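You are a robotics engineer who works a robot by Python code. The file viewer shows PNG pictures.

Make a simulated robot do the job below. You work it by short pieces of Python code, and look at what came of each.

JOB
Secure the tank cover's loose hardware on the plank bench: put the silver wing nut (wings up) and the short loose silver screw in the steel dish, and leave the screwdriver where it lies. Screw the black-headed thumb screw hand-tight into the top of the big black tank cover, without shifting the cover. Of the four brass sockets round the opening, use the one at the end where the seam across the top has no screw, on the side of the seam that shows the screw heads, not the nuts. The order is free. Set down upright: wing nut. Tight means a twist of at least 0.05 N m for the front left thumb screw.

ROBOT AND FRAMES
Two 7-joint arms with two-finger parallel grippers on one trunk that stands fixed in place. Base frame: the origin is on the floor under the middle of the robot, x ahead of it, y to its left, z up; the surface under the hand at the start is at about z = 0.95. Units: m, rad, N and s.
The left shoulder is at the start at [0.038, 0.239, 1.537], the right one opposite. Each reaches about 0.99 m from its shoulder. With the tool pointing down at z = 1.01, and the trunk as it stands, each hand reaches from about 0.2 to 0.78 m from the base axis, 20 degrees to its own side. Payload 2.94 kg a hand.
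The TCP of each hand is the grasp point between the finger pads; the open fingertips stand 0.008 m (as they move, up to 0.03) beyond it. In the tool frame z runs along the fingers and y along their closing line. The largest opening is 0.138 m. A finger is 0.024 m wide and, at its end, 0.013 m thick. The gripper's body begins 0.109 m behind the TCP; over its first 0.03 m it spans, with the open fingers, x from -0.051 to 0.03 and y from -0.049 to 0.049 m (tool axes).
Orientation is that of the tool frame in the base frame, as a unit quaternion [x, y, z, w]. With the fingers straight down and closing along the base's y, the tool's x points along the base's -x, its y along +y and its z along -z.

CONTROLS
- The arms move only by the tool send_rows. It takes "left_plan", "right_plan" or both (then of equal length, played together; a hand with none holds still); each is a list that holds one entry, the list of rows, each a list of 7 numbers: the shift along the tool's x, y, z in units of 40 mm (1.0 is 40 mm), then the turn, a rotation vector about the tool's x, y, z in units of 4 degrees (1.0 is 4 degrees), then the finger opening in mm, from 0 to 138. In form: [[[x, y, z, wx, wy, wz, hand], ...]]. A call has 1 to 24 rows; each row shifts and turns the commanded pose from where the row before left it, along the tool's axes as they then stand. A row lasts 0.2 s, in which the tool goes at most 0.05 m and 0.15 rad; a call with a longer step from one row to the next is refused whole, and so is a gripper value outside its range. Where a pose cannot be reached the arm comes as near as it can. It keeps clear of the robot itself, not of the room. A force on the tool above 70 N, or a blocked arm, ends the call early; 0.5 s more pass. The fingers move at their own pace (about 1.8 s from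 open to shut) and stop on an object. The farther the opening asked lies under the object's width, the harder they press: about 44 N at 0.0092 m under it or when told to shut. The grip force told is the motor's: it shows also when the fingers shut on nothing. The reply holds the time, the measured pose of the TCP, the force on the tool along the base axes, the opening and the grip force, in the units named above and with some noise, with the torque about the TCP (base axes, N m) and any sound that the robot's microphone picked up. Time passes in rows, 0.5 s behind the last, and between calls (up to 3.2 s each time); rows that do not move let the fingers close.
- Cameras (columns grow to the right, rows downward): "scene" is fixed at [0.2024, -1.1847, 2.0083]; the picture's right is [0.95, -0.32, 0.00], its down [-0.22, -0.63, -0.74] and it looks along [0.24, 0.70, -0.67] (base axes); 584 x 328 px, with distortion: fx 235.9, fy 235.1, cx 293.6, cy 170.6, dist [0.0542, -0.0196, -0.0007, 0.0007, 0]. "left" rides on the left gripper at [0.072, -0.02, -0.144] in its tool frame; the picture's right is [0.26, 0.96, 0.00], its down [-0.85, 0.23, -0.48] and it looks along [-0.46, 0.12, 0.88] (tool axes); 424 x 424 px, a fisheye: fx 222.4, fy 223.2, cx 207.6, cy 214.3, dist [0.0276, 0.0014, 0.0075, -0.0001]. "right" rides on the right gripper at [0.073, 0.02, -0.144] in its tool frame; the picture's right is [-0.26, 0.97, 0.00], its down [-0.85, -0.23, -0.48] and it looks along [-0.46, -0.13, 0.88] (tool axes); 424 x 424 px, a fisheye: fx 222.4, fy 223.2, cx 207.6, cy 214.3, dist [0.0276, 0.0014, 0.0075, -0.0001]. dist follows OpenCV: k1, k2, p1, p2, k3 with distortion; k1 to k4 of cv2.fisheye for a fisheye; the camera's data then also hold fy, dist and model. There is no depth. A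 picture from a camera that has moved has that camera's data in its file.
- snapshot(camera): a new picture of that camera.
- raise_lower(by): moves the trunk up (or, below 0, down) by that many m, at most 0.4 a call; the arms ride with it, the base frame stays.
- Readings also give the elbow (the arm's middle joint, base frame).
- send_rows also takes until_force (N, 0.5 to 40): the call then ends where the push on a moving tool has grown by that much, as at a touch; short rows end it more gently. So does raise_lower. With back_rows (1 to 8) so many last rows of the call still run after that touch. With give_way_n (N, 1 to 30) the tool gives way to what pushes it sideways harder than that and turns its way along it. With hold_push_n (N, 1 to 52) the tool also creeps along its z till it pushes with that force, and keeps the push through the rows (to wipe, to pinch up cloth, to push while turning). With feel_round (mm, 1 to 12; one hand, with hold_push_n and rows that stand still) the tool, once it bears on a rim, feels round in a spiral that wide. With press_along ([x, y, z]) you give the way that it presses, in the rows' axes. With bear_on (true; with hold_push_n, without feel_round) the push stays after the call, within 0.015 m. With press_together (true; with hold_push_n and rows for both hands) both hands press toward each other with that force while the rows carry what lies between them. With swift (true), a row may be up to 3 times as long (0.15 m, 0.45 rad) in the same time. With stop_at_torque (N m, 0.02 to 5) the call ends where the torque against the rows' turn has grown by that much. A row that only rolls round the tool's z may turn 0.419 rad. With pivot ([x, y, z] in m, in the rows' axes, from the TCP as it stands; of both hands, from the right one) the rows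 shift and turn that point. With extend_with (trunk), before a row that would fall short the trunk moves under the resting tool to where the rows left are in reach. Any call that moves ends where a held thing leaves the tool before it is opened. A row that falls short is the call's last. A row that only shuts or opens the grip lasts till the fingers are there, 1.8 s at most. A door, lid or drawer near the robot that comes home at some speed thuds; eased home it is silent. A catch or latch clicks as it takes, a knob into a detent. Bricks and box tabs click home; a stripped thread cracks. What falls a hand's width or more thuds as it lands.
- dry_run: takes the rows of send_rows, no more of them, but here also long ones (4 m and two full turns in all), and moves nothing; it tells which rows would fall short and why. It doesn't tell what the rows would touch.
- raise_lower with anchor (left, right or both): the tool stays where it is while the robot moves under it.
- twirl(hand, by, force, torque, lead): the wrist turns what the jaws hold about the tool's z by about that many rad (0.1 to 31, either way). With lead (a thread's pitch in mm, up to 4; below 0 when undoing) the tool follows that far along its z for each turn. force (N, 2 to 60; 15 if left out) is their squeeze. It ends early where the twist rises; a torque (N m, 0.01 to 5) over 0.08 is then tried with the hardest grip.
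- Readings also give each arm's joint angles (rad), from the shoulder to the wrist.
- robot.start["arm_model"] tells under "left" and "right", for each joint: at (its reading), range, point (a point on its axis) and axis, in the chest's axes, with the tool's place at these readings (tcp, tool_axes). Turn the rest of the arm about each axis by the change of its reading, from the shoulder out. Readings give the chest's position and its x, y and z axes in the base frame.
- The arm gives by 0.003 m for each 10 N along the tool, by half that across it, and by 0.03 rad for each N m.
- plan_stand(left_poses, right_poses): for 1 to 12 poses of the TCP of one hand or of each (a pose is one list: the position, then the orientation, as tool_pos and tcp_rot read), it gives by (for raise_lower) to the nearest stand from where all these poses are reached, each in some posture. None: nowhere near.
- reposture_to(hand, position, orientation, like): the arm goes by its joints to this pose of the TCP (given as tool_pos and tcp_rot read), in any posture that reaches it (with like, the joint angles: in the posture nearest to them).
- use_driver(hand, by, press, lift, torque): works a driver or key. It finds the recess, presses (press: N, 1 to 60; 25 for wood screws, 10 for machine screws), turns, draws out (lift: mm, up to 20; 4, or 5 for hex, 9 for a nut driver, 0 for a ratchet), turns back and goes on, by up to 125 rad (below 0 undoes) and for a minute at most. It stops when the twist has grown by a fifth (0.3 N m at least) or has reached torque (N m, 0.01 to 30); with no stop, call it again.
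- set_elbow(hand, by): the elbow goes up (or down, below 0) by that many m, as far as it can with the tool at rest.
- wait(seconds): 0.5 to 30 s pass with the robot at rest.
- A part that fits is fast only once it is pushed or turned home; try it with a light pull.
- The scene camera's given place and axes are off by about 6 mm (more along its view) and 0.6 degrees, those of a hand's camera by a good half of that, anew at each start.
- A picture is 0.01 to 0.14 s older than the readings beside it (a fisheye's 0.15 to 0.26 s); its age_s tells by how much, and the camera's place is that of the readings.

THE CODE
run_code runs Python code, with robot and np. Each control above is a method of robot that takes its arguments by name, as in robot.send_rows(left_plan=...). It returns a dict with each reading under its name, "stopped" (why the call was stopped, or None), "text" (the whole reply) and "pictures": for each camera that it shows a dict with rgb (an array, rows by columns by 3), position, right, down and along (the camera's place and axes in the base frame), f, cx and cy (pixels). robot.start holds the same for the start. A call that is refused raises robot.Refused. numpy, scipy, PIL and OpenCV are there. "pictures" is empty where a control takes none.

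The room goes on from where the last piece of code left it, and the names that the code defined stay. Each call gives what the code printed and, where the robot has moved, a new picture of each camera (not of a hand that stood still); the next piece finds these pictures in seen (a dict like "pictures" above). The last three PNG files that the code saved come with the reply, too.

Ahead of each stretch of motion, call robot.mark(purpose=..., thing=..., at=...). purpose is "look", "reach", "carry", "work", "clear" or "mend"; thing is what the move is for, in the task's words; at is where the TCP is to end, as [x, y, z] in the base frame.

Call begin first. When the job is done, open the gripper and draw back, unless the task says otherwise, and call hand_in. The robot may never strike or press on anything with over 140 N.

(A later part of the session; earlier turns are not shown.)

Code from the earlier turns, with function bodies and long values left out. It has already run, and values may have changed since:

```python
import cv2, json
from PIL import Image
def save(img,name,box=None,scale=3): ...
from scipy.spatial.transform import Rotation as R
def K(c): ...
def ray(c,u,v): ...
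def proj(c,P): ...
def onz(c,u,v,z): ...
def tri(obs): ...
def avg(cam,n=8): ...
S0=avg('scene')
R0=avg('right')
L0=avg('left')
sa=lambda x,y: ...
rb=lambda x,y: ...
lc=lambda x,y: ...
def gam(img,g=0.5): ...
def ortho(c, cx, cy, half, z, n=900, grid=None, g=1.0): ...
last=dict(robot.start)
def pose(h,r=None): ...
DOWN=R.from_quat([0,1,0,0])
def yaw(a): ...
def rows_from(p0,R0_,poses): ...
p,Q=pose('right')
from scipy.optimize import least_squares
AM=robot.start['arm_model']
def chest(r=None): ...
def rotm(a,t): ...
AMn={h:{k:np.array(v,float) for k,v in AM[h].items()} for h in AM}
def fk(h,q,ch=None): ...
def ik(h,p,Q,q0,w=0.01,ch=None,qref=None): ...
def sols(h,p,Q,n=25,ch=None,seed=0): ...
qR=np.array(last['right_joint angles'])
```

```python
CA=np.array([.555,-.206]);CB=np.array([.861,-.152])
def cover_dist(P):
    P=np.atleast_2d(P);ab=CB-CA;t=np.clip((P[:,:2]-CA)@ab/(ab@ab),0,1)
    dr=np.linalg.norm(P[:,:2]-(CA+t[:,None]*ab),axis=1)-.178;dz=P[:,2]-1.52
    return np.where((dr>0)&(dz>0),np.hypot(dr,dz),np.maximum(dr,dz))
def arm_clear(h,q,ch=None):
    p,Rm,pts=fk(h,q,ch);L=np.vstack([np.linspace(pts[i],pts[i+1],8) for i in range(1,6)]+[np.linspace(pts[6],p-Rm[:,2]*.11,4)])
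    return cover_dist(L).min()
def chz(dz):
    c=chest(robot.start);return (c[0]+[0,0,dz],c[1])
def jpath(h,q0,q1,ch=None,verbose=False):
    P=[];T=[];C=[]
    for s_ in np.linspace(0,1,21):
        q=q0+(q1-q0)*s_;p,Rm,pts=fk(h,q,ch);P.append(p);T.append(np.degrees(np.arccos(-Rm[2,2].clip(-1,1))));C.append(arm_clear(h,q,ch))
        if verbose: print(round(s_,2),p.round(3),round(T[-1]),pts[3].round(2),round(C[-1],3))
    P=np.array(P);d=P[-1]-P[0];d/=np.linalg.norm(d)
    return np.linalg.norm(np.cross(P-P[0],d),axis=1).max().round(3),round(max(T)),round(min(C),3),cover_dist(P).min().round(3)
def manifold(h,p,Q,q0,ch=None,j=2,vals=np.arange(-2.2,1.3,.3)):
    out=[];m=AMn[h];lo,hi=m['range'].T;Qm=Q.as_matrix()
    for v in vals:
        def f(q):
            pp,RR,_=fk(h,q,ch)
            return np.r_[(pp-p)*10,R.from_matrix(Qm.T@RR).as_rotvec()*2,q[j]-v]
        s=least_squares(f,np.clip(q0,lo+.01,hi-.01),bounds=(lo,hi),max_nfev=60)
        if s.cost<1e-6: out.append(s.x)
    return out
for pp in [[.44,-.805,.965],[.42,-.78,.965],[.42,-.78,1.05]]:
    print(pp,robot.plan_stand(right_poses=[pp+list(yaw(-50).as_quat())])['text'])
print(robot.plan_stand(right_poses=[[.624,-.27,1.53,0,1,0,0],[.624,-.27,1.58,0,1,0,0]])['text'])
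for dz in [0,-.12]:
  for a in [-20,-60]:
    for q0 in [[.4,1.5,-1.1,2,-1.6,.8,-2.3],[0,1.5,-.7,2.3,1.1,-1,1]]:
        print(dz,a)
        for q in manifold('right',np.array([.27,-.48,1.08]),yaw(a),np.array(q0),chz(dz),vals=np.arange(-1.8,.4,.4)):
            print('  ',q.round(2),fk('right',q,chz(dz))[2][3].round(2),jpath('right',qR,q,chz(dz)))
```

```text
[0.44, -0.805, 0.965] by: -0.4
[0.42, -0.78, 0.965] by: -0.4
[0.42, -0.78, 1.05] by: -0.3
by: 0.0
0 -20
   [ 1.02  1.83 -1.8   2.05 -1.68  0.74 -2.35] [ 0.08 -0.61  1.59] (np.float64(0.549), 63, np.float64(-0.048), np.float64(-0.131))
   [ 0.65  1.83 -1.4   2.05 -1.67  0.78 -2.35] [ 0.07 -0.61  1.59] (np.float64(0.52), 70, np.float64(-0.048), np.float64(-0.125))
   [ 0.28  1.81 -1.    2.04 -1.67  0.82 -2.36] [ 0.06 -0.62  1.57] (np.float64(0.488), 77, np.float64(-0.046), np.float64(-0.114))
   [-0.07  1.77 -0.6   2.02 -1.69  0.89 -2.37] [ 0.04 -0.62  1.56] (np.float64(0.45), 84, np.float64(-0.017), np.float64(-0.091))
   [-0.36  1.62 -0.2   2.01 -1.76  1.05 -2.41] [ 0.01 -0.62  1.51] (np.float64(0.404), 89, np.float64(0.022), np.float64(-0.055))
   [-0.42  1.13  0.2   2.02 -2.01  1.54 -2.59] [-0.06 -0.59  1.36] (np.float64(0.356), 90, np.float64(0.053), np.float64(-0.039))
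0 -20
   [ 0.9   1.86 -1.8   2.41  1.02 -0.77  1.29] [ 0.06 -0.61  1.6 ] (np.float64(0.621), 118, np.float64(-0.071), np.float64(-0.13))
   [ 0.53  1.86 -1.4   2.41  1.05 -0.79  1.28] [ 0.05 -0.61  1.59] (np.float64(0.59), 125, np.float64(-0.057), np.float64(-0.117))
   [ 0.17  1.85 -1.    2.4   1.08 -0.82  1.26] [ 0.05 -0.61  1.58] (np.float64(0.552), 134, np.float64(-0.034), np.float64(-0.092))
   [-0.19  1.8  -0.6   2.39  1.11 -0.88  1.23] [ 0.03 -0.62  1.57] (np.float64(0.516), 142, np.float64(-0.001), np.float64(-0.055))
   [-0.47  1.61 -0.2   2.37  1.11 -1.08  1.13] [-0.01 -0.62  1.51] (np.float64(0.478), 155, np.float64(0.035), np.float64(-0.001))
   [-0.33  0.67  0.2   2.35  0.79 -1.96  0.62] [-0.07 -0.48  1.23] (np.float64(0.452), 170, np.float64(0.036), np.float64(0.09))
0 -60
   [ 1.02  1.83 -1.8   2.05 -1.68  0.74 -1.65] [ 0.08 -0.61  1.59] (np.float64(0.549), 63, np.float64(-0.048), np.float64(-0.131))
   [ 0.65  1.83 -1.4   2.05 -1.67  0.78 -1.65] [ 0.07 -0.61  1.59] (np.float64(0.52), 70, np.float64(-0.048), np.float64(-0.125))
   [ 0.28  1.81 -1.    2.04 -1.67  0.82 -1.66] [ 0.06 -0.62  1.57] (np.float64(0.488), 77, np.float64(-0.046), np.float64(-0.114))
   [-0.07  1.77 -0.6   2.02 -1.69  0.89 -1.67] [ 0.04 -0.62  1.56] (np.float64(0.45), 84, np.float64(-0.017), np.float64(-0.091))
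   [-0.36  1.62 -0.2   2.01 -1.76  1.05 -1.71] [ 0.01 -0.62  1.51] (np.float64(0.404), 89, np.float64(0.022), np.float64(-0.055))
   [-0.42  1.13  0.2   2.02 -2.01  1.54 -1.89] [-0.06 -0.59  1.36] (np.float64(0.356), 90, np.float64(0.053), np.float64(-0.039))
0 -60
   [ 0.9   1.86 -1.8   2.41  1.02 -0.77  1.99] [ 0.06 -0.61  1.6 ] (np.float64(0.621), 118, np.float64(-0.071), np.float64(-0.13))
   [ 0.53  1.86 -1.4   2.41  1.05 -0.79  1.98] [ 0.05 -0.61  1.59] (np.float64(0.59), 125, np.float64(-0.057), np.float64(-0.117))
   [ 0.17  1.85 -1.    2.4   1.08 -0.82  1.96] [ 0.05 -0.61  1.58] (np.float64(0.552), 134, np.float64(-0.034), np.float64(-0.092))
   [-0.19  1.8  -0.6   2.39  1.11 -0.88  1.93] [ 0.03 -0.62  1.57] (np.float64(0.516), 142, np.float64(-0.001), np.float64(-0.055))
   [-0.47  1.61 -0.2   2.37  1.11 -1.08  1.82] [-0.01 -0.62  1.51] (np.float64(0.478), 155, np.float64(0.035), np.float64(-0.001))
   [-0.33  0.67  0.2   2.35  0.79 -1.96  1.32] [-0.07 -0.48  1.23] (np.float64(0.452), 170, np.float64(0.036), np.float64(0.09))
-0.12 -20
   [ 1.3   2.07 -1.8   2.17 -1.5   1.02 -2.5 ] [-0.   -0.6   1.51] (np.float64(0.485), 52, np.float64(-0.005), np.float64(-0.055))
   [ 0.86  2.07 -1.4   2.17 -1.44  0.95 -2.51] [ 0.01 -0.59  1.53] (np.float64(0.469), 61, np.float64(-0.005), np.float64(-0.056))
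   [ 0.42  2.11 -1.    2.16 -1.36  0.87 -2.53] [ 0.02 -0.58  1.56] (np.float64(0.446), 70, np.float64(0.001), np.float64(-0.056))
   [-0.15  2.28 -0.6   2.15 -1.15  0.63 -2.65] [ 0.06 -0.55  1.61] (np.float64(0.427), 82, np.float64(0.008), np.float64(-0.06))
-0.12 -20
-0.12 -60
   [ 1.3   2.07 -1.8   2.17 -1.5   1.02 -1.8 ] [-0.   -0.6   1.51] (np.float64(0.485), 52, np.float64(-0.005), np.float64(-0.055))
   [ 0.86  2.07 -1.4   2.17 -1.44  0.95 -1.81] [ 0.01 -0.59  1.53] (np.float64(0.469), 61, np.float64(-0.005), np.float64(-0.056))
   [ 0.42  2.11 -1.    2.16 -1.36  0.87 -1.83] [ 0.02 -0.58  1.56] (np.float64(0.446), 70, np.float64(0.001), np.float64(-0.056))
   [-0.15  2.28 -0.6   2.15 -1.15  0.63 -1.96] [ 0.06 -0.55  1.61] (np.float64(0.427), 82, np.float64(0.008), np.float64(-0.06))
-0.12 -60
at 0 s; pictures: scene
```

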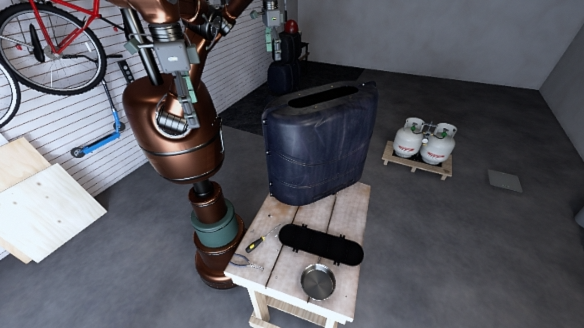

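```python
p,Q=pose('right')
sh=fk('right',qR)[2][1]
for xy in [(.42,-.78),(.44,-.805)]:
  for z in [1.3,1.2,1.15,1.1,1.05,1.0]:
    t=np.array([*xy,z])
    print(t,np.linalg.norm(t+[0,0,.257]-sh).round(3),robot.dry_run(right_plan=[rows_from(p,Q,[(t,yaw(-50),60)])])['text'][:200], robot.plan_stand(right_poses=[list(t)+list(yaw(-50).as_quat())])['text'])
for dz in [-.08,-.12,-.16]:
    for q0 in [[.4,1.5,-1.1,1,-1.6,.8,-2.3],[0,1.5,-.7,1.3,1.1,-1,1]]:
        print(dz)
        for q in manifold('right',np.array([.42,-.78,.965]),yaw(-50),np.array(q0),chz(dz),vals=np.arange(-2.2,.4,.6)):
            print('  ',q.round(2),fk('right',q,chz(dz))[2][3].round(2))
for dz in [0,.06]:
    for q0 in [[1.76,.99,-1.2,1,-1.4,1.9,-2.],[1.67,1,-1,1.4,1.8,-2,1],[2.2,0,2,1.4,1.1,1.76,2.3]]:
        print('sock',dz)
        for q in manifold('right',np.array([.624,-.27,1.53]),yaw(-30),np.array(q0),chz(dz),vals=np.arange(-2.5,2.6,.3)):
            print('  ',q.round(2),fk('right',q,chz(dz))[2][3].round(2))
```

```text
[ 0.42 -0.78  1.3 ] 0.668 every row is in reach by: 0.0
[ 0.42 -0.78  1.2 ] 0.673 every row is in reach by: -0.1
[ 0.42 -0.78  1.15] 0.681 every row is in reach by: -0.1
[ 0.42 -0.78  1.1 ] 0.693 every row is in reach by: -0.2
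[ 0.42 -0.78  1.05] 0.708 every row is in reach by: -0.3
[ 0.42 -0.78  1.  ] 0.726 every row is in reach by: -0.3
[ 0.44  -0.805  1.3  ] 0.7 every row is in reach by: None
[ 0.44  -0.805  1.2  ] 0.705 every row is in reach by: None
[ 0.44  -0.805  1.15 ] 0.713 every row is in reach by: -0.2
[ 0.44  -0.805  1.1  ] 0.724 every row is in reach by: -0.2
[ 0.44  -0.805  1.05 ] 0.738 every row is in reach by: -0.3
[ 0.44  -0.805  1.   ] 0.755 every row is in reach by: -0.3
-0.08
   [ 0.54  1.33 -1.    0.6  -1.26  1.16 -3.  ] [ 0.16 -0.59  1.35]
   [ 0.4   1.22 -0.4   0.58 -1.74  1.32 -2.99] [ 0.15 -0.59  1.31]
-0.08
   [ 1.2   1.34 -2.2   0.96  2.47 -0.82  0.33] [ 0.23 -0.57  1.44]
   [ 0.89  1.43 -1.6   1.03  2.04 -0.94  0.52] [ 0.18 -0.59  1.41]
   [ 0.55  1.4  -1.    1.05  1.72 -1.11  0.59] [ 0.15 -0.6   1.37]
   [ 0.32  1.23 -0.4   1.04  1.34 -1.34  0.58] [ 0.13 -0.59  1.31]
   [ 0.33  0.92  0.2   0.97  0.76 -1.62  0.39] [ 0.15 -0.54  1.23]
-0.12
   [ 0.55  1.42 -1.    0.69 -1.25  1.2  -2.95] [ 0.15 -0.6   1.34]
   [ 0.38  1.3  -0.4   0.68 -1.7   1.37 -2.94] [ 0.13 -0.6   1.3 ]
   [ 0.32  1.11  0.2   0.71 -2.24  1.56 -3.  ] [ 0.14 -0.58  1.25]
-0.12
   [ 1.29  1.43 -2.2   1.06  2.37 -0.86  0.4 ] [ 0.21 -0.58  1.43]
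   [ 0.95  1.51 -1.6   1.12  2.01 -0.99  0.55] [ 0.17 -0.6   1.4 ]
   [ 0.57  1.48 -1.    1.14  1.74 -1.14  0.62] [ 0.14 -0.61  1.36]
   [ 0.3   1.31 -0.4   1.12  1.4  -1.38  0.62] [ 0.12 -0.6   1.29]
   [ 0.31  0.97  0.2   1.06  0.82 -1.7   0.43] [ 0.14 -0.55  1.2 ]
-0.16
   [ 0.87  1.54 -1.6   0.8  -0.92  1.11 -2.98] [ 0.15 -0.6   1.36]
   [ 0.57  1.49 -1.    0.76 -1.25  1.24 -2.92] [ 0.14 -0.61  1.32]
   [ 0.37  1.36 -0.4   0.74 -1.66  1.41 -2.91] [ 0.13 -0.6   1.28]
   [ 0.31  1.16  0.2   0.77 -2.2   1.63 -2.97] [ 0.13 -0.59  1.22]
-0.16
   [ 1.39  1.5  -2.2   1.14  2.28 -0.91  0.45] [ 0.19 -0.58  1.42]
   [ 1.01  1.58 -1.6   1.19  1.99 -1.04  0.58] [ 0.16 -0.6   1.39]
   [ 0.6   1.55 -1.    1.2   1.77 -1.19  0.64] [ 0.13 -0.61  1.35]
   [ 0.3   1.39 -0.4   1.18  1.46 -1.41  0.64] [ 0.11 -0.61  1.28]
   [ 0.3   1.03  0.2   1.13  0.88 -1.76  0.48] [ 0.14 -0.56  1.18]
sock 0
   [ 2.32  0.9  -2.5   1.06 -0.55  1.49 -2.48] [ 0.29 -0.37  1.79]
   [ 2.2   0.98 -2.2   1.03 -0.77  1.59 -2.38] [ 0.3  -0.39  1.76]
   [ 2.07  1.01 -1.9   1.01 -0.97  1.69 -2.31] [ 0.31 -0.41  1.73]
   [ 1.93  1.02 -1.6   0.99 -1.16  1.79 -2.26] [ 0.32 -0.42  1.7 ]
   [ 1.79  1.   -1.3   0.98 -1.36  1.91 -2.22] [ 0.34 -0.43  1.67]
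sock 0
   [ 2.45  0.77 -2.5   1.26  2.7  -1.39  0.86] [ 0.27 -0.31  1.82]
   [ 2.34  0.92 -2.2   1.31  2.44 -1.47  1.03] [ 0.28 -0.36  1.8 ]
   [ 2.19  1.01 -1.9   1.35  2.24 -1.59  1.15] [ 0.29 -0.4   1.76]
   [ 2.02  1.05 -1.6   1.37  2.08 -1.71  1.24] [ 0.31 -0.42  1.72]
   [ 1.84  1.05 -1.3   1.39  1.94 -1.85  1.31] [ 0.32 -0.44  1.68]
   [ 1.67  1.   -1.    1.39  1.78 -2.    1.36] [ 0.34 -0.44  1.64]
sock 0
   [ 2.05 -0.12  1.7   1.4   1.34  1.96  2.74] [ 0.36 -0.07  1.65]
   [ 2.22 -0.06  2.    1.38  1.14  1.77  2.8 ] [ 0.33 -0.08  1.7 ]
   [2.37 0.07 2.3  1.35 0.92 1.59 2.92] [ 0.31 -0.1   1.76]
sock 0.06
   [ 2.27  0.92 -2.5   1.18 -0.58  1.36 -2.44] [ 0.29 -0.38  1.83]
   [ 2.14  1.   -2.2   1.14 -0.8   1.46 -2.34] [ 0.3  -0.41  1.8 ]
   [ 2.    1.05 -1.9   1.12 -1.    1.57 -2.26] [ 0.31 -0.43  1.77]
   [ 1.85  1.06 -1.6   1.11 -1.18  1.69 -2.21] [ 0.33 -0.44  1.73]
   [ 1.7   1.03 -1.3   1.1  -1.36  1.81 -2.17] [ 0.34 -0.45  1.7 ]
   [ 1.56  0.98 -1.    1.09 -1.56  1.94 -2.16] [ 0.35 -0.44  1.66]
sock 0.06
   [ 2.41  0.79 -2.5   1.38  2.66 -1.24  0.9 ] [ 0.28 -0.32  1.87]
   [ 2.28  0.95 -2.2   1.44  2.39 -1.35  1.08] [ 0.29 -0.38  1.84]
   [ 2.12  1.04 -1.9   1.47  2.19 -1.47  1.2 ] [ 0.3  -0.42  1.8 ]
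   [ 1.93  1.08 -1.6   1.49  2.03 -1.61  1.29] [ 0.31 -0.44  1.76]
   [ 1.74  1.08 -1.3   1.5   1.89 -1.75  1.35] [ 0.32 -0.45  1.71]
   [ 1.56  1.02 -1.    1.51  1.75 -1.91  1.39] [ 0.34 -0.45  1.67]
sock 0.06
   [ 1.96 -0.2   1.7   1.51  1.4   1.9   2.7 ] [ 0.36 -0.06  1.67]
   [ 2.15 -0.14  2.    1.5   1.22  1.71  2.75] [ 0.34 -0.06  1.73]
   [ 2.31 -0.01  2.3   1.47  1.01  1.51  2.85] [ 0.32 -0.08  1.79]
at 0 s; pictures: scene
```

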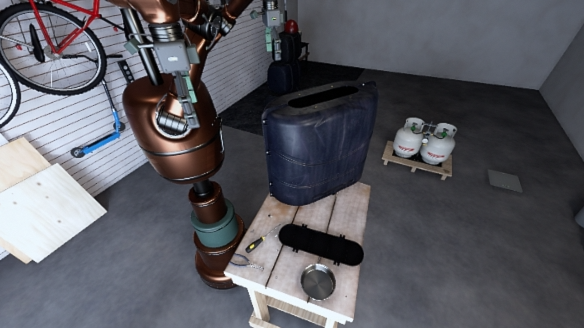

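```python
def swivel(h,q,ch=None):
    pts=fk(h,q,ch)[2];s_,e,w=pts[1],pts[3],pts[5];a=(w-s_)/np.linalg.norm(w-s_)
    up=np.array([0,0,1.])-a*a[2];up/=np.linalg.norm(up);out=np.cross(a,up)
    return np.degrees(np.arctan2((e-s_)@out,(e-s_)@up))
print('start swivel',swivel('right',qR))
for pm in [[.2,-.58,1.5],[.2,-.6,1.35],[.25,-.62,1.25],[.15,-.65,1.3],[.15,-.65,1.15]]:
    for q in manifold('right',np.array(pm),yaw(-110),np.array([1.5,1.5,-1.1,2,-1.2,1.2,-.5]),vals=np.arange(-2.2,1.3,.4)):
        print(pm,q.round(2),fk('right',q)[2][3].round(2),round(swivel('right',q)),[float(x) for x in jpath('right',qR,q)])
```

```text
start swivel -49.35721177000488
[0.2, -0.58, 1.5] [ 1.79  2.38 -1.4   1.84 -1.26  2.   -1.35] [-0.11 -0.58  1.6 ] 102 [0.321, 45.0, 0.297, 0.23]
[0.2, -0.6, 1.35] [ 1.8   2.49 -1.8   1.96 -1.42  1.64 -1.43] [-0.14 -0.56  1.58] 89 [0.374, 49.0, 0.243, 0.155]
[0.2, -0.6, 1.35] [ 0.9   2.51 -1.4   1.99 -1.03  1.16 -1.61] [-0.11 -0.51  1.73] 56 [0.381, 59.0, 0.166, 0.061]
[0.25, -0.62, 1.25] [ 1.96  2.35 -2.2   1.84 -1.52  1.4  -1.41] [-0.09 -0.59  1.56] 81 [0.405, 51.0, 0.186, 0.099]
[0.25, -0.62, 1.25] [ 1.3   2.25 -1.8   1.86 -1.28  1.13 -1.46] [-0.07 -0.58  1.65] 62 [0.438, 58.0, 0.114, 0.023]
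[0.25, -0.62, 1.25] [ 0.71  2.26 -1.4   1.88 -1.07  0.94 -1.55] [-0.03 -0.56  1.7 ] 49 [0.441, 69.0, 0.086, -0.007]
[0.25, -0.62, 1.25] [-0.09  2.45 -1.    1.94 -0.48  0.61 -1.97] [ 0.05 -0.51  1.77] 22 [0.434, 87.0, 0.072, -0.026]
[0.15, -0.65, 1.3] [ 1.36  2.54 -1.8   1.89 -1.28  1.28 -1.69] [-0.16 -0.53  1.65] 68 [0.365, 56.0, 0.204, 0.103]
[0.15, -0.65, 1.15] [ 1.33  2.32 -2.2   1.84 -1.31  0.82 -1.66] [-0.1  -0.57  1.64] 50 [0.467, 63.0, 0.092, 0.034]
[0.15, -0.65, 1.15] [ 0.68  2.24 -1.8   1.89 -0.99  0.57 -1.83] [-0.04 -0.57  1.69] 33 [0.502, 77.0, 0.054, -0.015]
[0.15, -0.65, 1.15] [ 0.06  2.26 -1.4   1.95 -0.53  0.37 -2.16] [ 0.02 -0.56  1.72] 19 [0.495, 92.0, 0.026, -0.022]
at 0 s; pictures: none, as the robot has not moved
```

```python
def iks(h,p,Q,sw,q0,ch=None):
    m=AMn[h];lo,hi=m['range'].T;Qm=Q.as_matrix();p=np.array(p)
    def f(q):
        pp,RR,_=fk(h,q,ch)
        return np.r_[(pp-p)*10,R.from_matrix(Qm.T@RR).as_rotvec()*2,np.radians(swivel(h,q,ch)-sw)]
    s=least_squares(f,np.clip(q0,lo+.01,hi-.01),bounds=(lo,hi),max_nfev=80)
    return s.x if s.cost<1e-6 else None
def track(h,q,poses,ch=None):
    out=[]
    for pp,QQ in poses:
        q,e,er=ik(h,np.array(pp),QQ,q,w=0.02,ch=ch);out.append((q,e,er))
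    return out
for pm in [[.18,-.56,1.62],[.22,-.56,1.5],[.25,-.55,1.4]]:
  for a in [-60,-120]:
    q=qR.copy()
    for sw in [-40,-20,0,15,30,45,60]:
        q_=iks('right',pm,yaw(a),sw,q)
        if q_ is None: print(pm,a,sw,None);continue
        q=q_
        print(pm,a,sw,q.round(2),fk('right',q)[2][3].round(2),[float(x) for x in jpath('right',qR,q)])
```

```text
[0.18, -0.56, 1.62] -60 -40 [2.63 0.4  1.47 1.94 0.46 1.5  2.31] [ 0.21 -0.21  1.87] [0.005, 0.0, 0.303, 0.352]
[0.18, -0.56, 1.62] -60 -20 [2.9  0.45 1.66 1.9  0.25 1.39 2.59] [ 0.12 -0.21  1.91] [0.014, 2.0, 0.303, 0.352]
[0.18, -0.56, 1.62] -60 0 None
[0.18, -0.56, 1.62] -60 15 None
[0.18, -0.56, 1.62] -60 30 None
[0.18, -0.56, 1.62] -60 45 None
[0.18, -0.56, 1.62] -60 60 None
[0.18, -0.56, 1.62] -120 -40 None
[0.18, -0.56, 1.62] -120 -20 None
[0.18, -0.56, 1.62] -120 0 None
[0.18, -0.56, 1.62] -120 15 None
[0.18, -0.56, 1.62] -120 30 None
[0.18, -0.56, 1.62] -120 45 None
[0.18, -0.56, 1.62] -120 60 None
[0.22, -0.56, 1.5] -60 -40 [2.55 0.42 1.69 2.17 0.63 1.21 2.31] [ 0.24 -0.22  1.85] [0.019, 1.0, 0.299, 0.309]
[0.22, -0.56, 1.5] -60 -20 [2.82 0.52 1.83 2.12 0.37 1.06 2.6 ] [ 0.15 -0.24  1.9 ] [0.03, 2.0, 0.303, 0.309]
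[0.22, -0.56, 1.5] -60 0 None
[0.22, -0.56, 1.5] -60 15 None
[0.22, -0.56, 1.5] -60 30 None
[0.22, -0.56, 1.5] -60 45 None
[0.22, -0.56, 1.5] -60 60 None
[0.22, -0.56, 1.5] -120 -40 None
[0.22, -0.56, 1.5] -120 -20 None
[0.22, -0.56, 1.5] -120 0 None
[0.22, -0.56, 1.5] -120 15 None
[0.22, -0.56, 1.5] -120 30 None
[0.22, -0.56, 1.5] -120 45 None
[0.22, -0.56, 1.5] -120 60 None
[0.25, -0.55, 1.4] -60 -40 [2.45 0.45 1.91 2.32 0.86 0.99 2.25] [ 0.28 -0.24  1.83] [0.042, 2.0, 0.278, 0.282]
[0.25, -0.55, 1.4] -60 -20 [2.71 0.61 2.   2.27 0.55 0.79 2.54] [ 0.19 -0.28  1.88] [0.049, 1.0, 0.282, 0.282]
[0.25, -0.55, 1.4] -60 0 [2.95 0.8  2.07 2.18 0.11 0.71 2.97] [ 0.1  -0.34  1.9 ] [0.076, 8.0, 0.282, 0.282]
[0.25, -0.55, 1.4] -60 15 None
[0.25, -0.55, 1.4] -60 30 None
[0.25, -0.55, 1.4] -60 45 None
[0.25, -0.55, 1.4] -60 60 None
[0.25, -0.55, 1.4] -120 -40 None
[0.25, -0.55, 1.4] -120 -20 None
[0.25, -0.55, 1.4] -120 0 None
[0.25, -0.55, 1.4] -120 15 None
[0.25, -0.55, 1.4] -120 30 None
[0.25, -0.55, 1.4] -120 45 None
[0.25, -0.55, 1.4] -120 60 None
at 0 s; pictures: none, as the robot has not moved
```

```python
def tilt(az,e,camtop=True):
    az=np.radians(az);e=np.radians(e)
    z=np.array([np.cos(az)*np.cos(e),np.sin(az)*np.cos(e),-np.sin(e)])
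    x=np.array([np.cos(az)*np.sin(e),np.sin(az)*np.sin(e),np.cos(e)])*(1 if camtop else -1)
    return R.from_matrix(np.stack([x,np.cross(z,x),z],1))
p,Q=pose('right')
for e in [55,40,25]:
    t=[.336,-.382,.962];QQ=tilt(-45,e)
    print(e,robot.dry_run(right_plan=[rows_from(p,Q,[(t,QQ,60)])])['text'],robot.plan_stand(right_poses=[t+list(QQ.as_quat())])['text'])
    for q in sols('right',t,QQ,n=30): print('  ',q.round(2),fk('right',q)[2][3].round(2),round(swivel('right',q)),arm_clear('right',q).round(3))
a=np.hstack([ortho(R0,.336,-.382,.04,.955,n=400),ortho(S0,.336,-.382,.04,.955,n=400)])
b=np.hstack([ortho(R0,.336,-.516,.04,.955,n=400),ortho(S0,.336,-.516,.04,.955,n=400)])
c=np.hstack([ortho(R0,.228,-.449,.04,.955,n=400),ortho(S0,.228,-.449,.04,.955,n=400)])
Image.fromarray(np.vstack([a,b,c])).save('a.png')
save(gam(S0['f32'],.7),'b.png',(90,0,320,300),4)
```

```text
55 right hand would fall short: row 1 (row 1: joint 1, 4 at its end (1 is at the shoulder); short by 0.527 m and 1.606 rad; another posture of the arm reaches the last pose; with extend_with the robot looks for a place from which the rows are in reach) by: 0.0
   [ 0.75  1.14 -1.63  2.14 -2.85  1.44  2.35] [ 0.22 -0.55  1.39] 63 0.116
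   [-0.    1.01 -1.09  2.16 -0.14 -1.49 -1.09] [ 0.03 -0.55  1.28] 104 0.117
   [-0.23  0.77 -0.76  2.12 -0.25 -1.46 -1.42] [-0.04 -0.49  1.23] 125 0.117
40 right hand would fall short: row 1 (row 1: joint 1, 4 at its end (1 is at the shoulder); short by 0.547 m and 1.676 rad; another posture of the arm reaches the last pose; with extend_with the robot looks for a place from which the rows are in reach) by: 0.0
   [ 1.06  0.78 -2.17  2.05 -2.85  1.7   2.85] [ 0.33 -0.44  1.38] 43 0.11
   [-0.04  0.89 -1.16  2.01 -0.49 -1.59 -1.03] [ 0.02 -0.52  1.25] 113 0.124
   [-0.56  0.05 -0.02  2.18  2.61  0.99  0.84] [-0.16 -0.25  1.17] 179 0.124
25 right hand would fall short: row 1 (row 1: joint 1, 4 at its end (1 is at the shoulder); short by 0.564 m and 1.763 rad; another posture of the arm reaches the last pose; with extend_with the robot looks for a place from which the rows are in reach) by: 0.0
   [ 1.    0.58 -2.25  1.89 -2.85  1.96  2.97] [ 0.34 -0.38  1.33] 45 0.089
   [-0.52  0.2  -0.41  1.74 -1.28 -0.99 -1.38] [-0.15 -0.3   1.17] 176 0.13
   [ 1.17  0.3  -2.56  1.82 -2.52  1.8  -2.98] [ 0.37 -0.28  1.35] 21 0.016
   [-0.2   0.69 -1.    1.79 -0.89 -1.54 -1.07] [-0.04 -0.46  1.2 ] 134 0.13
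   [-0.62 -0.09 -0.06  2.09  2.13  0.7   1.12] [-0.17 -0.2   1.18] -164 0.13
   [-0.6  -0.11 -0.14  1.72 -1.5  -0.66 -1.46] [-0.16 -0.19  1.18] -162 0.13
at 0 s; pictures: scene, a.png, b.png
```

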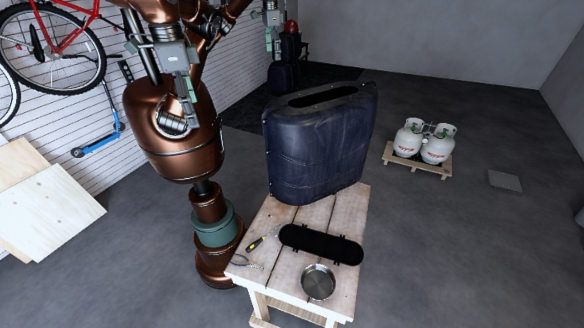

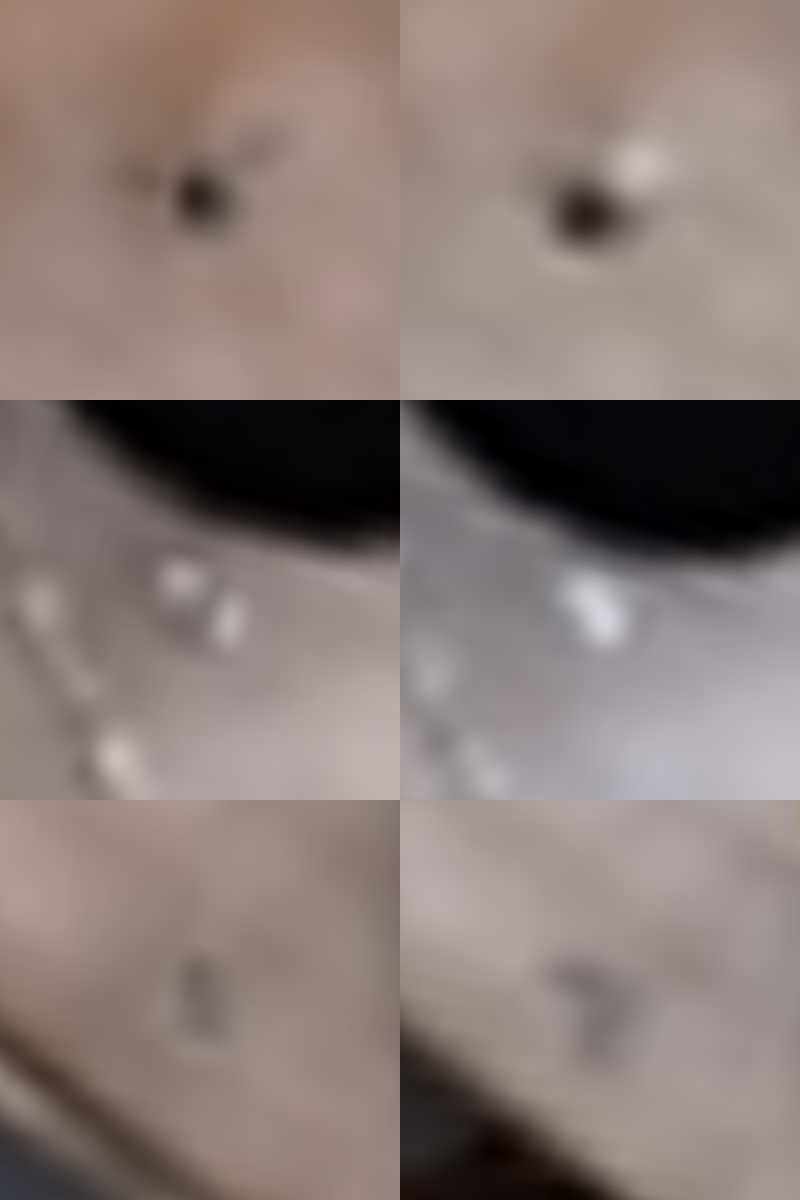

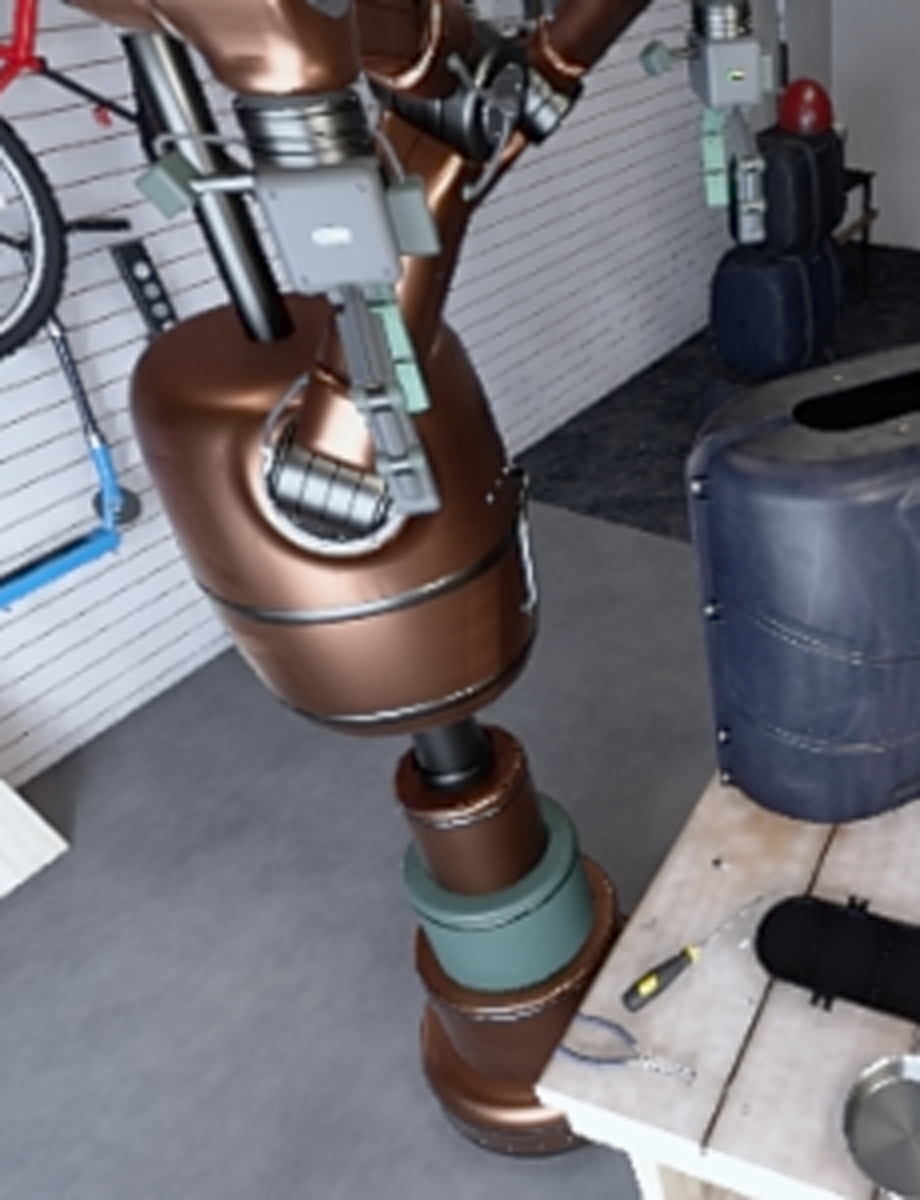

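```python
from scipy.optimize import minimize
import time
lo,hi=AMn['right']['range'].T
CH=chest()
def seg(q0,q1,n=9):
    P=[];C=[]
    for s_ in np.linspace(0,1,n):
        p,Rm,pts=fk('right',q0+(q1-q0)*s_,CH);P.append(p);C.append(cover_dist(np.array([p,pts[3],pts[4],pts[5],(pts[4]+pts[5])/2])).min())
    P=np.array(P);d=P[-1]-P[0];L=np.linalg.norm(d);d/=L
    t=np.clip((P-P[0])@d,0,L);dev=np.linalg.norm(P-P[0]-t[:,None]*d,axis=1).max()
    return np.linalg.norm(np.diff(P,axis=0),axis=1).sum(),dev,min(C),min(P[0,2],P[-1,2])-P[:,2].min(),P[:,2].min()
res=[]
t0=time.time()
for pe,sw in [([.25,-.66,1.2],70),([.25,-.6,1.15],90),([.22,-.75,1.25],70)]:
    qe=iks('right',pe,yaw(0),sw,np.array([0,1.6,-.7,2,1.1,-1.1,.6]))
    print(pe,qe)
    if qe is None: continue
    def cost(qm):
        c=0
        for a,b in [(qR,qm),(qm,qe)]:
            L,dev,cl,sink,zm=seg(a,b)
            c+=L+.08*np.linalg.norm(a-b)+200*(max(0,dev-.16)**2+max(0,.22-cl)**2+max(0,sink-.02)**2+max(0,1.15-zm)**2)
        return c
    for q0 in [(qR+qe)/2+np.array([0,.6,0,-.6,0,0,0])]:
        s_=minimize(cost,np.clip(q0,lo+.1,hi-.1),method='L-BFGS-B',bounds=list(zip(lo+.1,hi-.1)),options=dict(maxiter=40))
        print('  ',s_.x.round(2),fk('right',s_.x)[0],fk('right',s_.x)[1][:,2],np.round(seg(qR,s_.x,21),3),np.round(seg(s_.x,qe,21),3),time.time()-t0)
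        res.append((s_.x,qe))
```

```text
[0.25, -0.66, 1.2] None
[0.25, -0.6, 1.15] [-0.7615  1.2983  0.4857  2.2045  1.3243 -1.4533  0.277 ]
   [ 1.17  1.27  1.73  0.9   1.22 -1.48  0.66] [ 0.3161 -0.938   1.8155] [ 0.5271 -0.0222  0.8495] [0.713 0.134 0.208 0.005 1.705] [0.856 0.166 0.314 0.    1.15 ] 1.268712043762207
[0.22, -0.75, 1.25] None
at 0 s; pictures: none, as the robot has not moved
```

```python
res=[];rg=np.random.default_rng(1);t0=time.time()
for pe,sw in [([.26,-.5,1.08],90),([.26,-.5,1.08],110),([.28,-.6,1.12],115),([.35,-.7,1.2],110),([.3,-.75,1.15],140)]:
    qe=iks('right',pe,yaw(0),sw,np.array([-.4,1.3,0,2,1.1,-1.4,.6]))
    print(pe,sw,qe)
    if qe is None: continue
    def cost(qm):
        c=0
        for a,b in [(qR,qm),(qm,qe)]:
            L,dev,cl,sink,zm=seg(a,b)
            c+=L+.08*np.linalg.norm(a-b)+200*(max(0,dev-.17)**2+max(0,.16-cl)**2+max(0,sink-.01)**2)
        return c+.25*(1+fk('right',qm,CH)[1][2,2])
    for k in range(4):
        q0=(qR+qe)/2+rg.normal(0,.7,7)
        s_=minimize(cost,np.clip(q0,lo+.1,hi-.1),method='L-BFGS-B',bounds=list(zip(lo+.1,hi-.1)),options=dict(maxiter=50))
        print('  ',len(res),round(s_.fun,2),s_.x.round(2),fk('right',s_.x)[0].round(2),fk('right',s_.x)[1][:,2].round(2),np.round(seg(qR,s_.x,21),3),np.round(seg(s_.x,qe,21),3))
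        res.append((s_.x,qe))
print(time.time()-t0)
```

```text
[0.26, -0.5, 1.08] 90 [-0.5598  1.2777  0.0578  2.3455  1.0733 -1.3865  0.5653]
   0 2.23 [-0.59  1.48  1.7   1.05  1.27 -1.65  0.95] [ 0.16 -0.98  1.6 ] [ 0.72 -0.36 -0.6 ] [0.757 0.17  0.13  0.    1.602] [0.797 0.145 0.238 0.    1.08 ]
   1 2.22 [-0.59  1.46  1.75  1.19  1.15 -1.8   0.75] [ 0.13 -0.96  1.62] [ 0.62 -0.4  -0.67] [0.753 0.17  0.129 0.    1.616] [0.805 0.154 0.238 0.    1.08 ]
   2 2.26 [-0.72  1.5   0.47  1.17 -0.24  1.39  0.85] [ 0.39 -0.67  1.42] [ 0.66  0.66 -0.36] [0.879 0.173 0.127 0.    1.416] [0.651 0.173 0.231 0.    1.08 ]
   3 2.93 [ 0.9   1.09  1.21  0.13 -0.98  1.71  0.55] [ 0.47 -0.81  1.66] [0.37 0.27 0.89] [0.632 0.174 0.153 0.    1.658] [1.223 0.189 0.22  0.    1.08 ]
[0.26, -0.5, 1.08] 110 [-0.4744  0.9815  0.1526  2.3416  0.9729 -1.6741  0.4171]
   4 2.6 [1.61 0.82 1.31 0.32 0.55 1.05 1.01] [ 0.56 -0.91  1.66] [-0.25 -0.97  0.07] [0.658 0.145 0.158 0.    1.664] [1.198 0.173 0.152 0.    1.08 ]
   5 2.6 [1.62 0.82 1.31 0.32 0.54 1.05 0.86] [ 0.56 -0.91  1.66] [-0.25 -0.97  0.07] [0.655 0.144 0.158 0.    1.663] [1.201 0.173 0.152 0.    1.08 ]
   6 2.17 [-0.58  1.47  1.78  1.25  1.04 -1.91  0.63] [ 0.1  -0.95  1.62] [ 0.52 -0.44 -0.73] [0.752 0.17  0.129 0.    1.619] [0.775 0.125 0.238 0.    1.08 ]
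   7 2.34 [-0.75  1.63  0.81  0.82 -0.64  1.47  0.41] [ 0.38 -0.79  1.51] [ 0.73  0.33 -0.59] [0.808 0.164 0.139 0.    1.507] [0.799 0.178 0.238 0.    1.08 ]
[0.28, -0.6, 1.12] 115 [-0.407   0.9926  0.3755  2.124   1.0965 -1.773   0.1664]
   8 2.04 [-0.58  1.47  1.78  1.23  1.04 -1.91  0.39] [ 0.1  -0.95  1.62] [ 0.52 -0.44 -0.73] [0.753 0.17  0.13  0.    1.618] [0.667 0.088 0.302 0.    1.12 ]
   9 2.31 [-0.76  1.42  0.44  0.97  0.12  1.25  0.6 ] [ 0.35 -0.82  1.45] [ 0.94  0.34 -0.08] [0.796 0.177 0.117 0.    1.448] [0.64  0.181 0.302 0.002 1.118]
   10 2.36 [1.63 0.82 1.37 0.48 0.47 1.07 0.8 ] [ 0.48 -0.93  1.68] [-0.42 -0.91  0.04] [0.576 0.108 0.159 0.    1.678] [1.064 0.172 0.152 0.    1.12 ]
   11 2.3 [-0.71  1.47  0.61  0.76 -0.3   1.36  0.62] [ 0.33 -0.85  1.46] [ 0.9   0.28 -0.34] [0.791 0.176 0.125 0.    1.463] [0.719 0.174 0.302 0.    1.12 ]
[0.35, -0.7, 1.2] 110 [-0.1869  1.2644  0.3367  1.7444  1.2994 -1.7621  0.0138]
   12 2.23 [1.68 0.79 1.25 0.54 0.59 1.1  0.76] [ 0.47 -0.91  1.73] [-0.43 -0.9   0.02] [0.556 0.107 0.16  0.    1.71 ] [0.979 0.171 0.153 0.    1.2  ]
   13 1.93 [-0.58  1.48  1.75  1.15  1.12 -1.81  0.37] [ 0.12 -0.96  1.61] [ 0.61 -0.4  -0.69] [0.757 0.171 0.132 0.    1.613] [0.558 0.062 0.357 0.    1.2  ]
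   14 2.01 [ 0.01  1.45  1.77  1.17  0.96 -1.91  0.42] [ 0.14 -0.95  1.64] [ 0.86 -0.32 -0.38] [0.747 0.165 0.153 0.    1.636] [0.597 0.103 0.357 0.    1.2  ]
   15 1.93 [-0.57  1.49  1.74  1.12  1.12 -1.79  0.35] [ 0.13 -0.97  1.61] [ 0.61 -0.4  -0.68] [0.759 0.17  0.132 0.    1.61 ] [0.558 0.061 0.357 0.    1.2  ]
[0.3, -0.75, 1.15] 140 [-0.0635  0.9065  0.5775  1.6165  0.8592 -1.9879 -0.3531]
   16 1.95 [-0.3   1.53  1.72  1.13  0.88 -1.91 -0.08] [ 0.11 -0.96  1.63] [ 0.6  -0.45 -0.66] [0.769 0.169 0.148 0.    1.63 ] [0.58  0.065 0.41  0.    1.15 ]
   17 1.94 [-0.56  1.49  1.77  1.17  1.   -1.91 -0.24] [ 0.09 -0.96  1.61] [ 0.51 -0.44 -0.74] [0.759 0.171 0.132 0.    1.61 ] [0.576 0.077 0.41  0.    1.15 ]
   18 1.95 [ 0.22  1.38  1.74  1.3   0.62 -1.91 -0.04] [ 0.1  -0.98  1.6 ] [ 0.76 -0.51 -0.4 ] [0.753 0.171 0.153 0.    1.601] [0.566 0.072 0.41  0.    1.15 ]
   19 1.94 [-0.51  1.51  1.77  1.14  0.97 -1.91 -0.11] [ 0.09 -0.96  1.62] [ 0.53 -0.43 -0.73] [0.761 0.17  0.137 0.    1.615] [0.578 0.075 0.41  0.    1.15 ]
38.48737597465515
at 0 s; pictures: none, as the robot has not moved
```

```python
print('wall',onz(S0,110,188,0),onz(S0,262,87,0),onz(R0,20,180,0),onz(R0,50,70,0))
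pe=[.27,-.57,1.12]
qe=iks('right',pe,yaw(0),105,np.array([-.4,1.3,0,2,1.1,-1.4,.6]));print(qe)
def cost(qm):
    c=0
    for a,b in [(qR,qm),(qm,qe)]:
        L,dev,cl,sink,zm=seg(a,b,13)
        c+=L+.08*np.linalg.norm(a-b)+600*(max(0,dev-.155)**2+max(0,.17-cl)**2+max(0,sink-.01)**2)
    return c+.25*(1+fk('right',qm,CH)[1][2,2])
s_=minimize(cost,res[18][0],method='L-BFGS-B',bounds=list(zip(lo+.2,hi-.2)),options=dict(maxiter=80))
qm=s_.x;print(qm,np.round(seg(qR,qm,41),3),np.round(seg(qm,qe,41),3))
print(jpath('right',qR,qm,verbose=True));print(jpath('right',qm,qe,verbose=True))
```

```text
wall [-1.1728  1.3294  0.    ] [1.1488 3.6173 0.    ] [ 0.0767 -2.6809  0.    ] [-0.7375 -1.7618  0.    ]
[-0.5135  1.1039  0.329   2.221   1.1557 -1.6438  0.2974]
[-0.6196  1.7594  1.7285  0.7095  0.8527 -1.711   0.617 ] [0.784 0.156 0.158 0.    1.645] [0.755 0.114 0.284 0.    1.12 ]
0.0 [ 0.137 -0.544  1.71 ] 0 [ 0.23 -0.22  1.86] 0.303
0.05 [ 0.128 -0.612  1.692] 15 [ 0.27 -0.25  1.83] 0.276
0.1 [ 0.114 -0.678  1.683] 31 [ 0.31 -0.29  1.79] 0.246
0.15 [ 0.098 -0.742  1.682] 46 [ 0.34 -0.33  1.75] 0.215
0.2 [ 0.083 -0.802  1.688] 60 [ 0.35 -0.37  1.7 ] 0.187
0.25 [ 0.071 -0.858  1.698] 74 [ 0.36 -0.4   1.65] 0.165
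0.3 [ 0.063 -0.911  1.711] 87 [ 0.35 -0.44  1.61] 0.158
0.35 [ 0.059 -0.959  1.725] 100 [ 0.33 -0.48  1.56] 0.175
0.4 [ 0.059 -1.001  1.737] 110 [ 0.31 -0.51  1.52] 0.208
0.45 [ 0.062 -1.039  1.748] 119 [ 0.28 -0.54  1.49] 0.243
0.5 [ 0.068 -1.071  1.754] 125 [ 0.24 -0.56  1.47] 0.275
0.55 [ 0.076 -1.096  1.758] 127 [ 0.2  -0.58  1.46] 0.302
0.6 [ 0.084 -1.115  1.757] 126 [ 0.16 -0.6   1.45] 0.323
0.65 [ 0.093 -1.127  1.752] 121 [ 0.12 -0.61  1.45] 0.338
0.7 [ 0.101 -1.131  1.743] 113 [ 0.08 -0.62  1.47] 0.349
0.75 [ 0.108 -1.129  1.731] 103 [ 0.05 -0.62  1.48] 0.354
0.8 [ 0.113 -1.119  1.716] 92 [ 0.02 -0.62  1.51] 0.358
0.85 [ 0.116 -1.103  1.698] 80 [ 0.   -0.62  1.53] 0.361
0.9 [ 0.117 -1.079  1.68 ] 67 [-0.01 -0.62  1.56] 0.365
0.95 [ 0.115 -1.05   1.662] 54 [-0.01 -0.61  1.59] 0.368
1.0 [ 0.111 -1.015  1.645] 40 [-0.   -0.61  1.61] 0.371
(np.float64(0.127), 127, np.float64(0.158), np.float64(0.406))
0.0 [ 0.111 -1.015  1.645] 40 [-0.   -0.61  1.61] 0.371
0.05 [ 0.114 -1.015  1.64 ] 40 [-0.01 -0.61  1.6 ] 0.371
0.1 [ 0.12  -1.014  1.632] 39 [-0.01 -0.61  1.59] 0.37
0.15 [ 0.129 -1.012  1.621] 39 [-0.02 -0.61  1.58] 0.37
0.2 [ 0.139 -1.009  1.607] 38 [-0.02 -0.62  1.57] 0.37
0.25 [ 0.152 -1.004  1.59 ] 38 [-0.03 -0.62  1.56] 0.37
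0.3 [ 0.166 -0.997  1.568] 37 [-0.03 -0.62  1.54] 0.37
0.35 [ 0.181 -0.988  1.544] 36 [-0.04 -0.62  1.53] 0.37
0.4 [ 0.196 -0.976  1.516] 35 [-0.04 -0.62  1.52] 0.37
0.45 [ 0.212 -0.961  1.486] 33 [-0.05 -0.62  1.51] 0.37
0.5 [ 0.226 -0.944  1.453] 31 [-0.05 -0.62  1.49] 0.37
0.55 [ 0.24  -0.923  1.418] 29 [-0.05 -0.62  1.48] 0.37
0.6 [ 0.253 -0.898  1.381] 27 [-0.06 -0.61  1.47] 0.369
0.65 [ 0.264 -0.87   1.343] 25 [-0.06 -0.61  1.46] 0.369
0.7 [ 0.273 -0.838  1.306] 22 [-0.07 -0.61  1.44] 0.369
0.75 [ 0.279 -0.802  1.269] 19 [-0.07 -0.61  1.43] 0.369
0.8 [ 0.283 -0.762  1.233] 16 [-0.07 -0.6   1.42] 0.369
0.85 [ 0.284 -0.718  1.2  ] 12 [-0.08 -0.6   1.4 ] 0.364
0.9 [ 0.283 -0.672  1.169] 8 [-0.08 -0.59  1.39] 0.337
0.95 [ 0.278 -0.622  1.143] 4 [-0.08 -0.59  1.38] 0.31
1.0 [ 0.27 -0.57  1.12] 0 [-0.09 -0.58  1.36] 0.284
(np.float64(0.114), 40, np.float64(0.284), np.float64(0.284))
at 0 s; pictures: none, as the robot has not moved
```

```python
def show(r,h='right'):
    global last
    last={**last,**r}
    print('t',r.get('time_s'),'stopped:',r.get('stopped'))
    for k in ['_tool_pos','_tcp_rot','_force','_moment','_finger_gap','_gripper_force','_joint angles','_elbow']:
        if h+k in r: print(' ',k,r[h+k],end=';')
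    print(' chest',r.get('chest position'))
    ex=[l for l in r['text'].split('\n') if not l.startswith(('left_','right_','time_s','trunk travel','chest'))]
    if ex: print('  ',ex)
pm,Rm_,_=fk('right',qm)
robot.mark(purpose='reach',thing='short loose silver screw',at=[.27,-.57,1.12])
try:
    r=robot.reposture_to(hand='right',position=[float(x) for x in pm],orientation=[float(x) for x in R.from_matrix(Rm_).as_quat()],like=[float(x) for x in qm]);show(r)
    if np.abs(np.array(r['right_joint angles'])-qm).max()<.5 and not r['stopped']:
        r=robot.reposture_to(hand='right',position=pe,orientation=[0,1,0,0],like=[float(x) for x in qe]);show(r)
except robot.Refused as e: print('refused',e)
```

```text
refused it found no way there; nothing moved
at 0 s; pictures: scene
```

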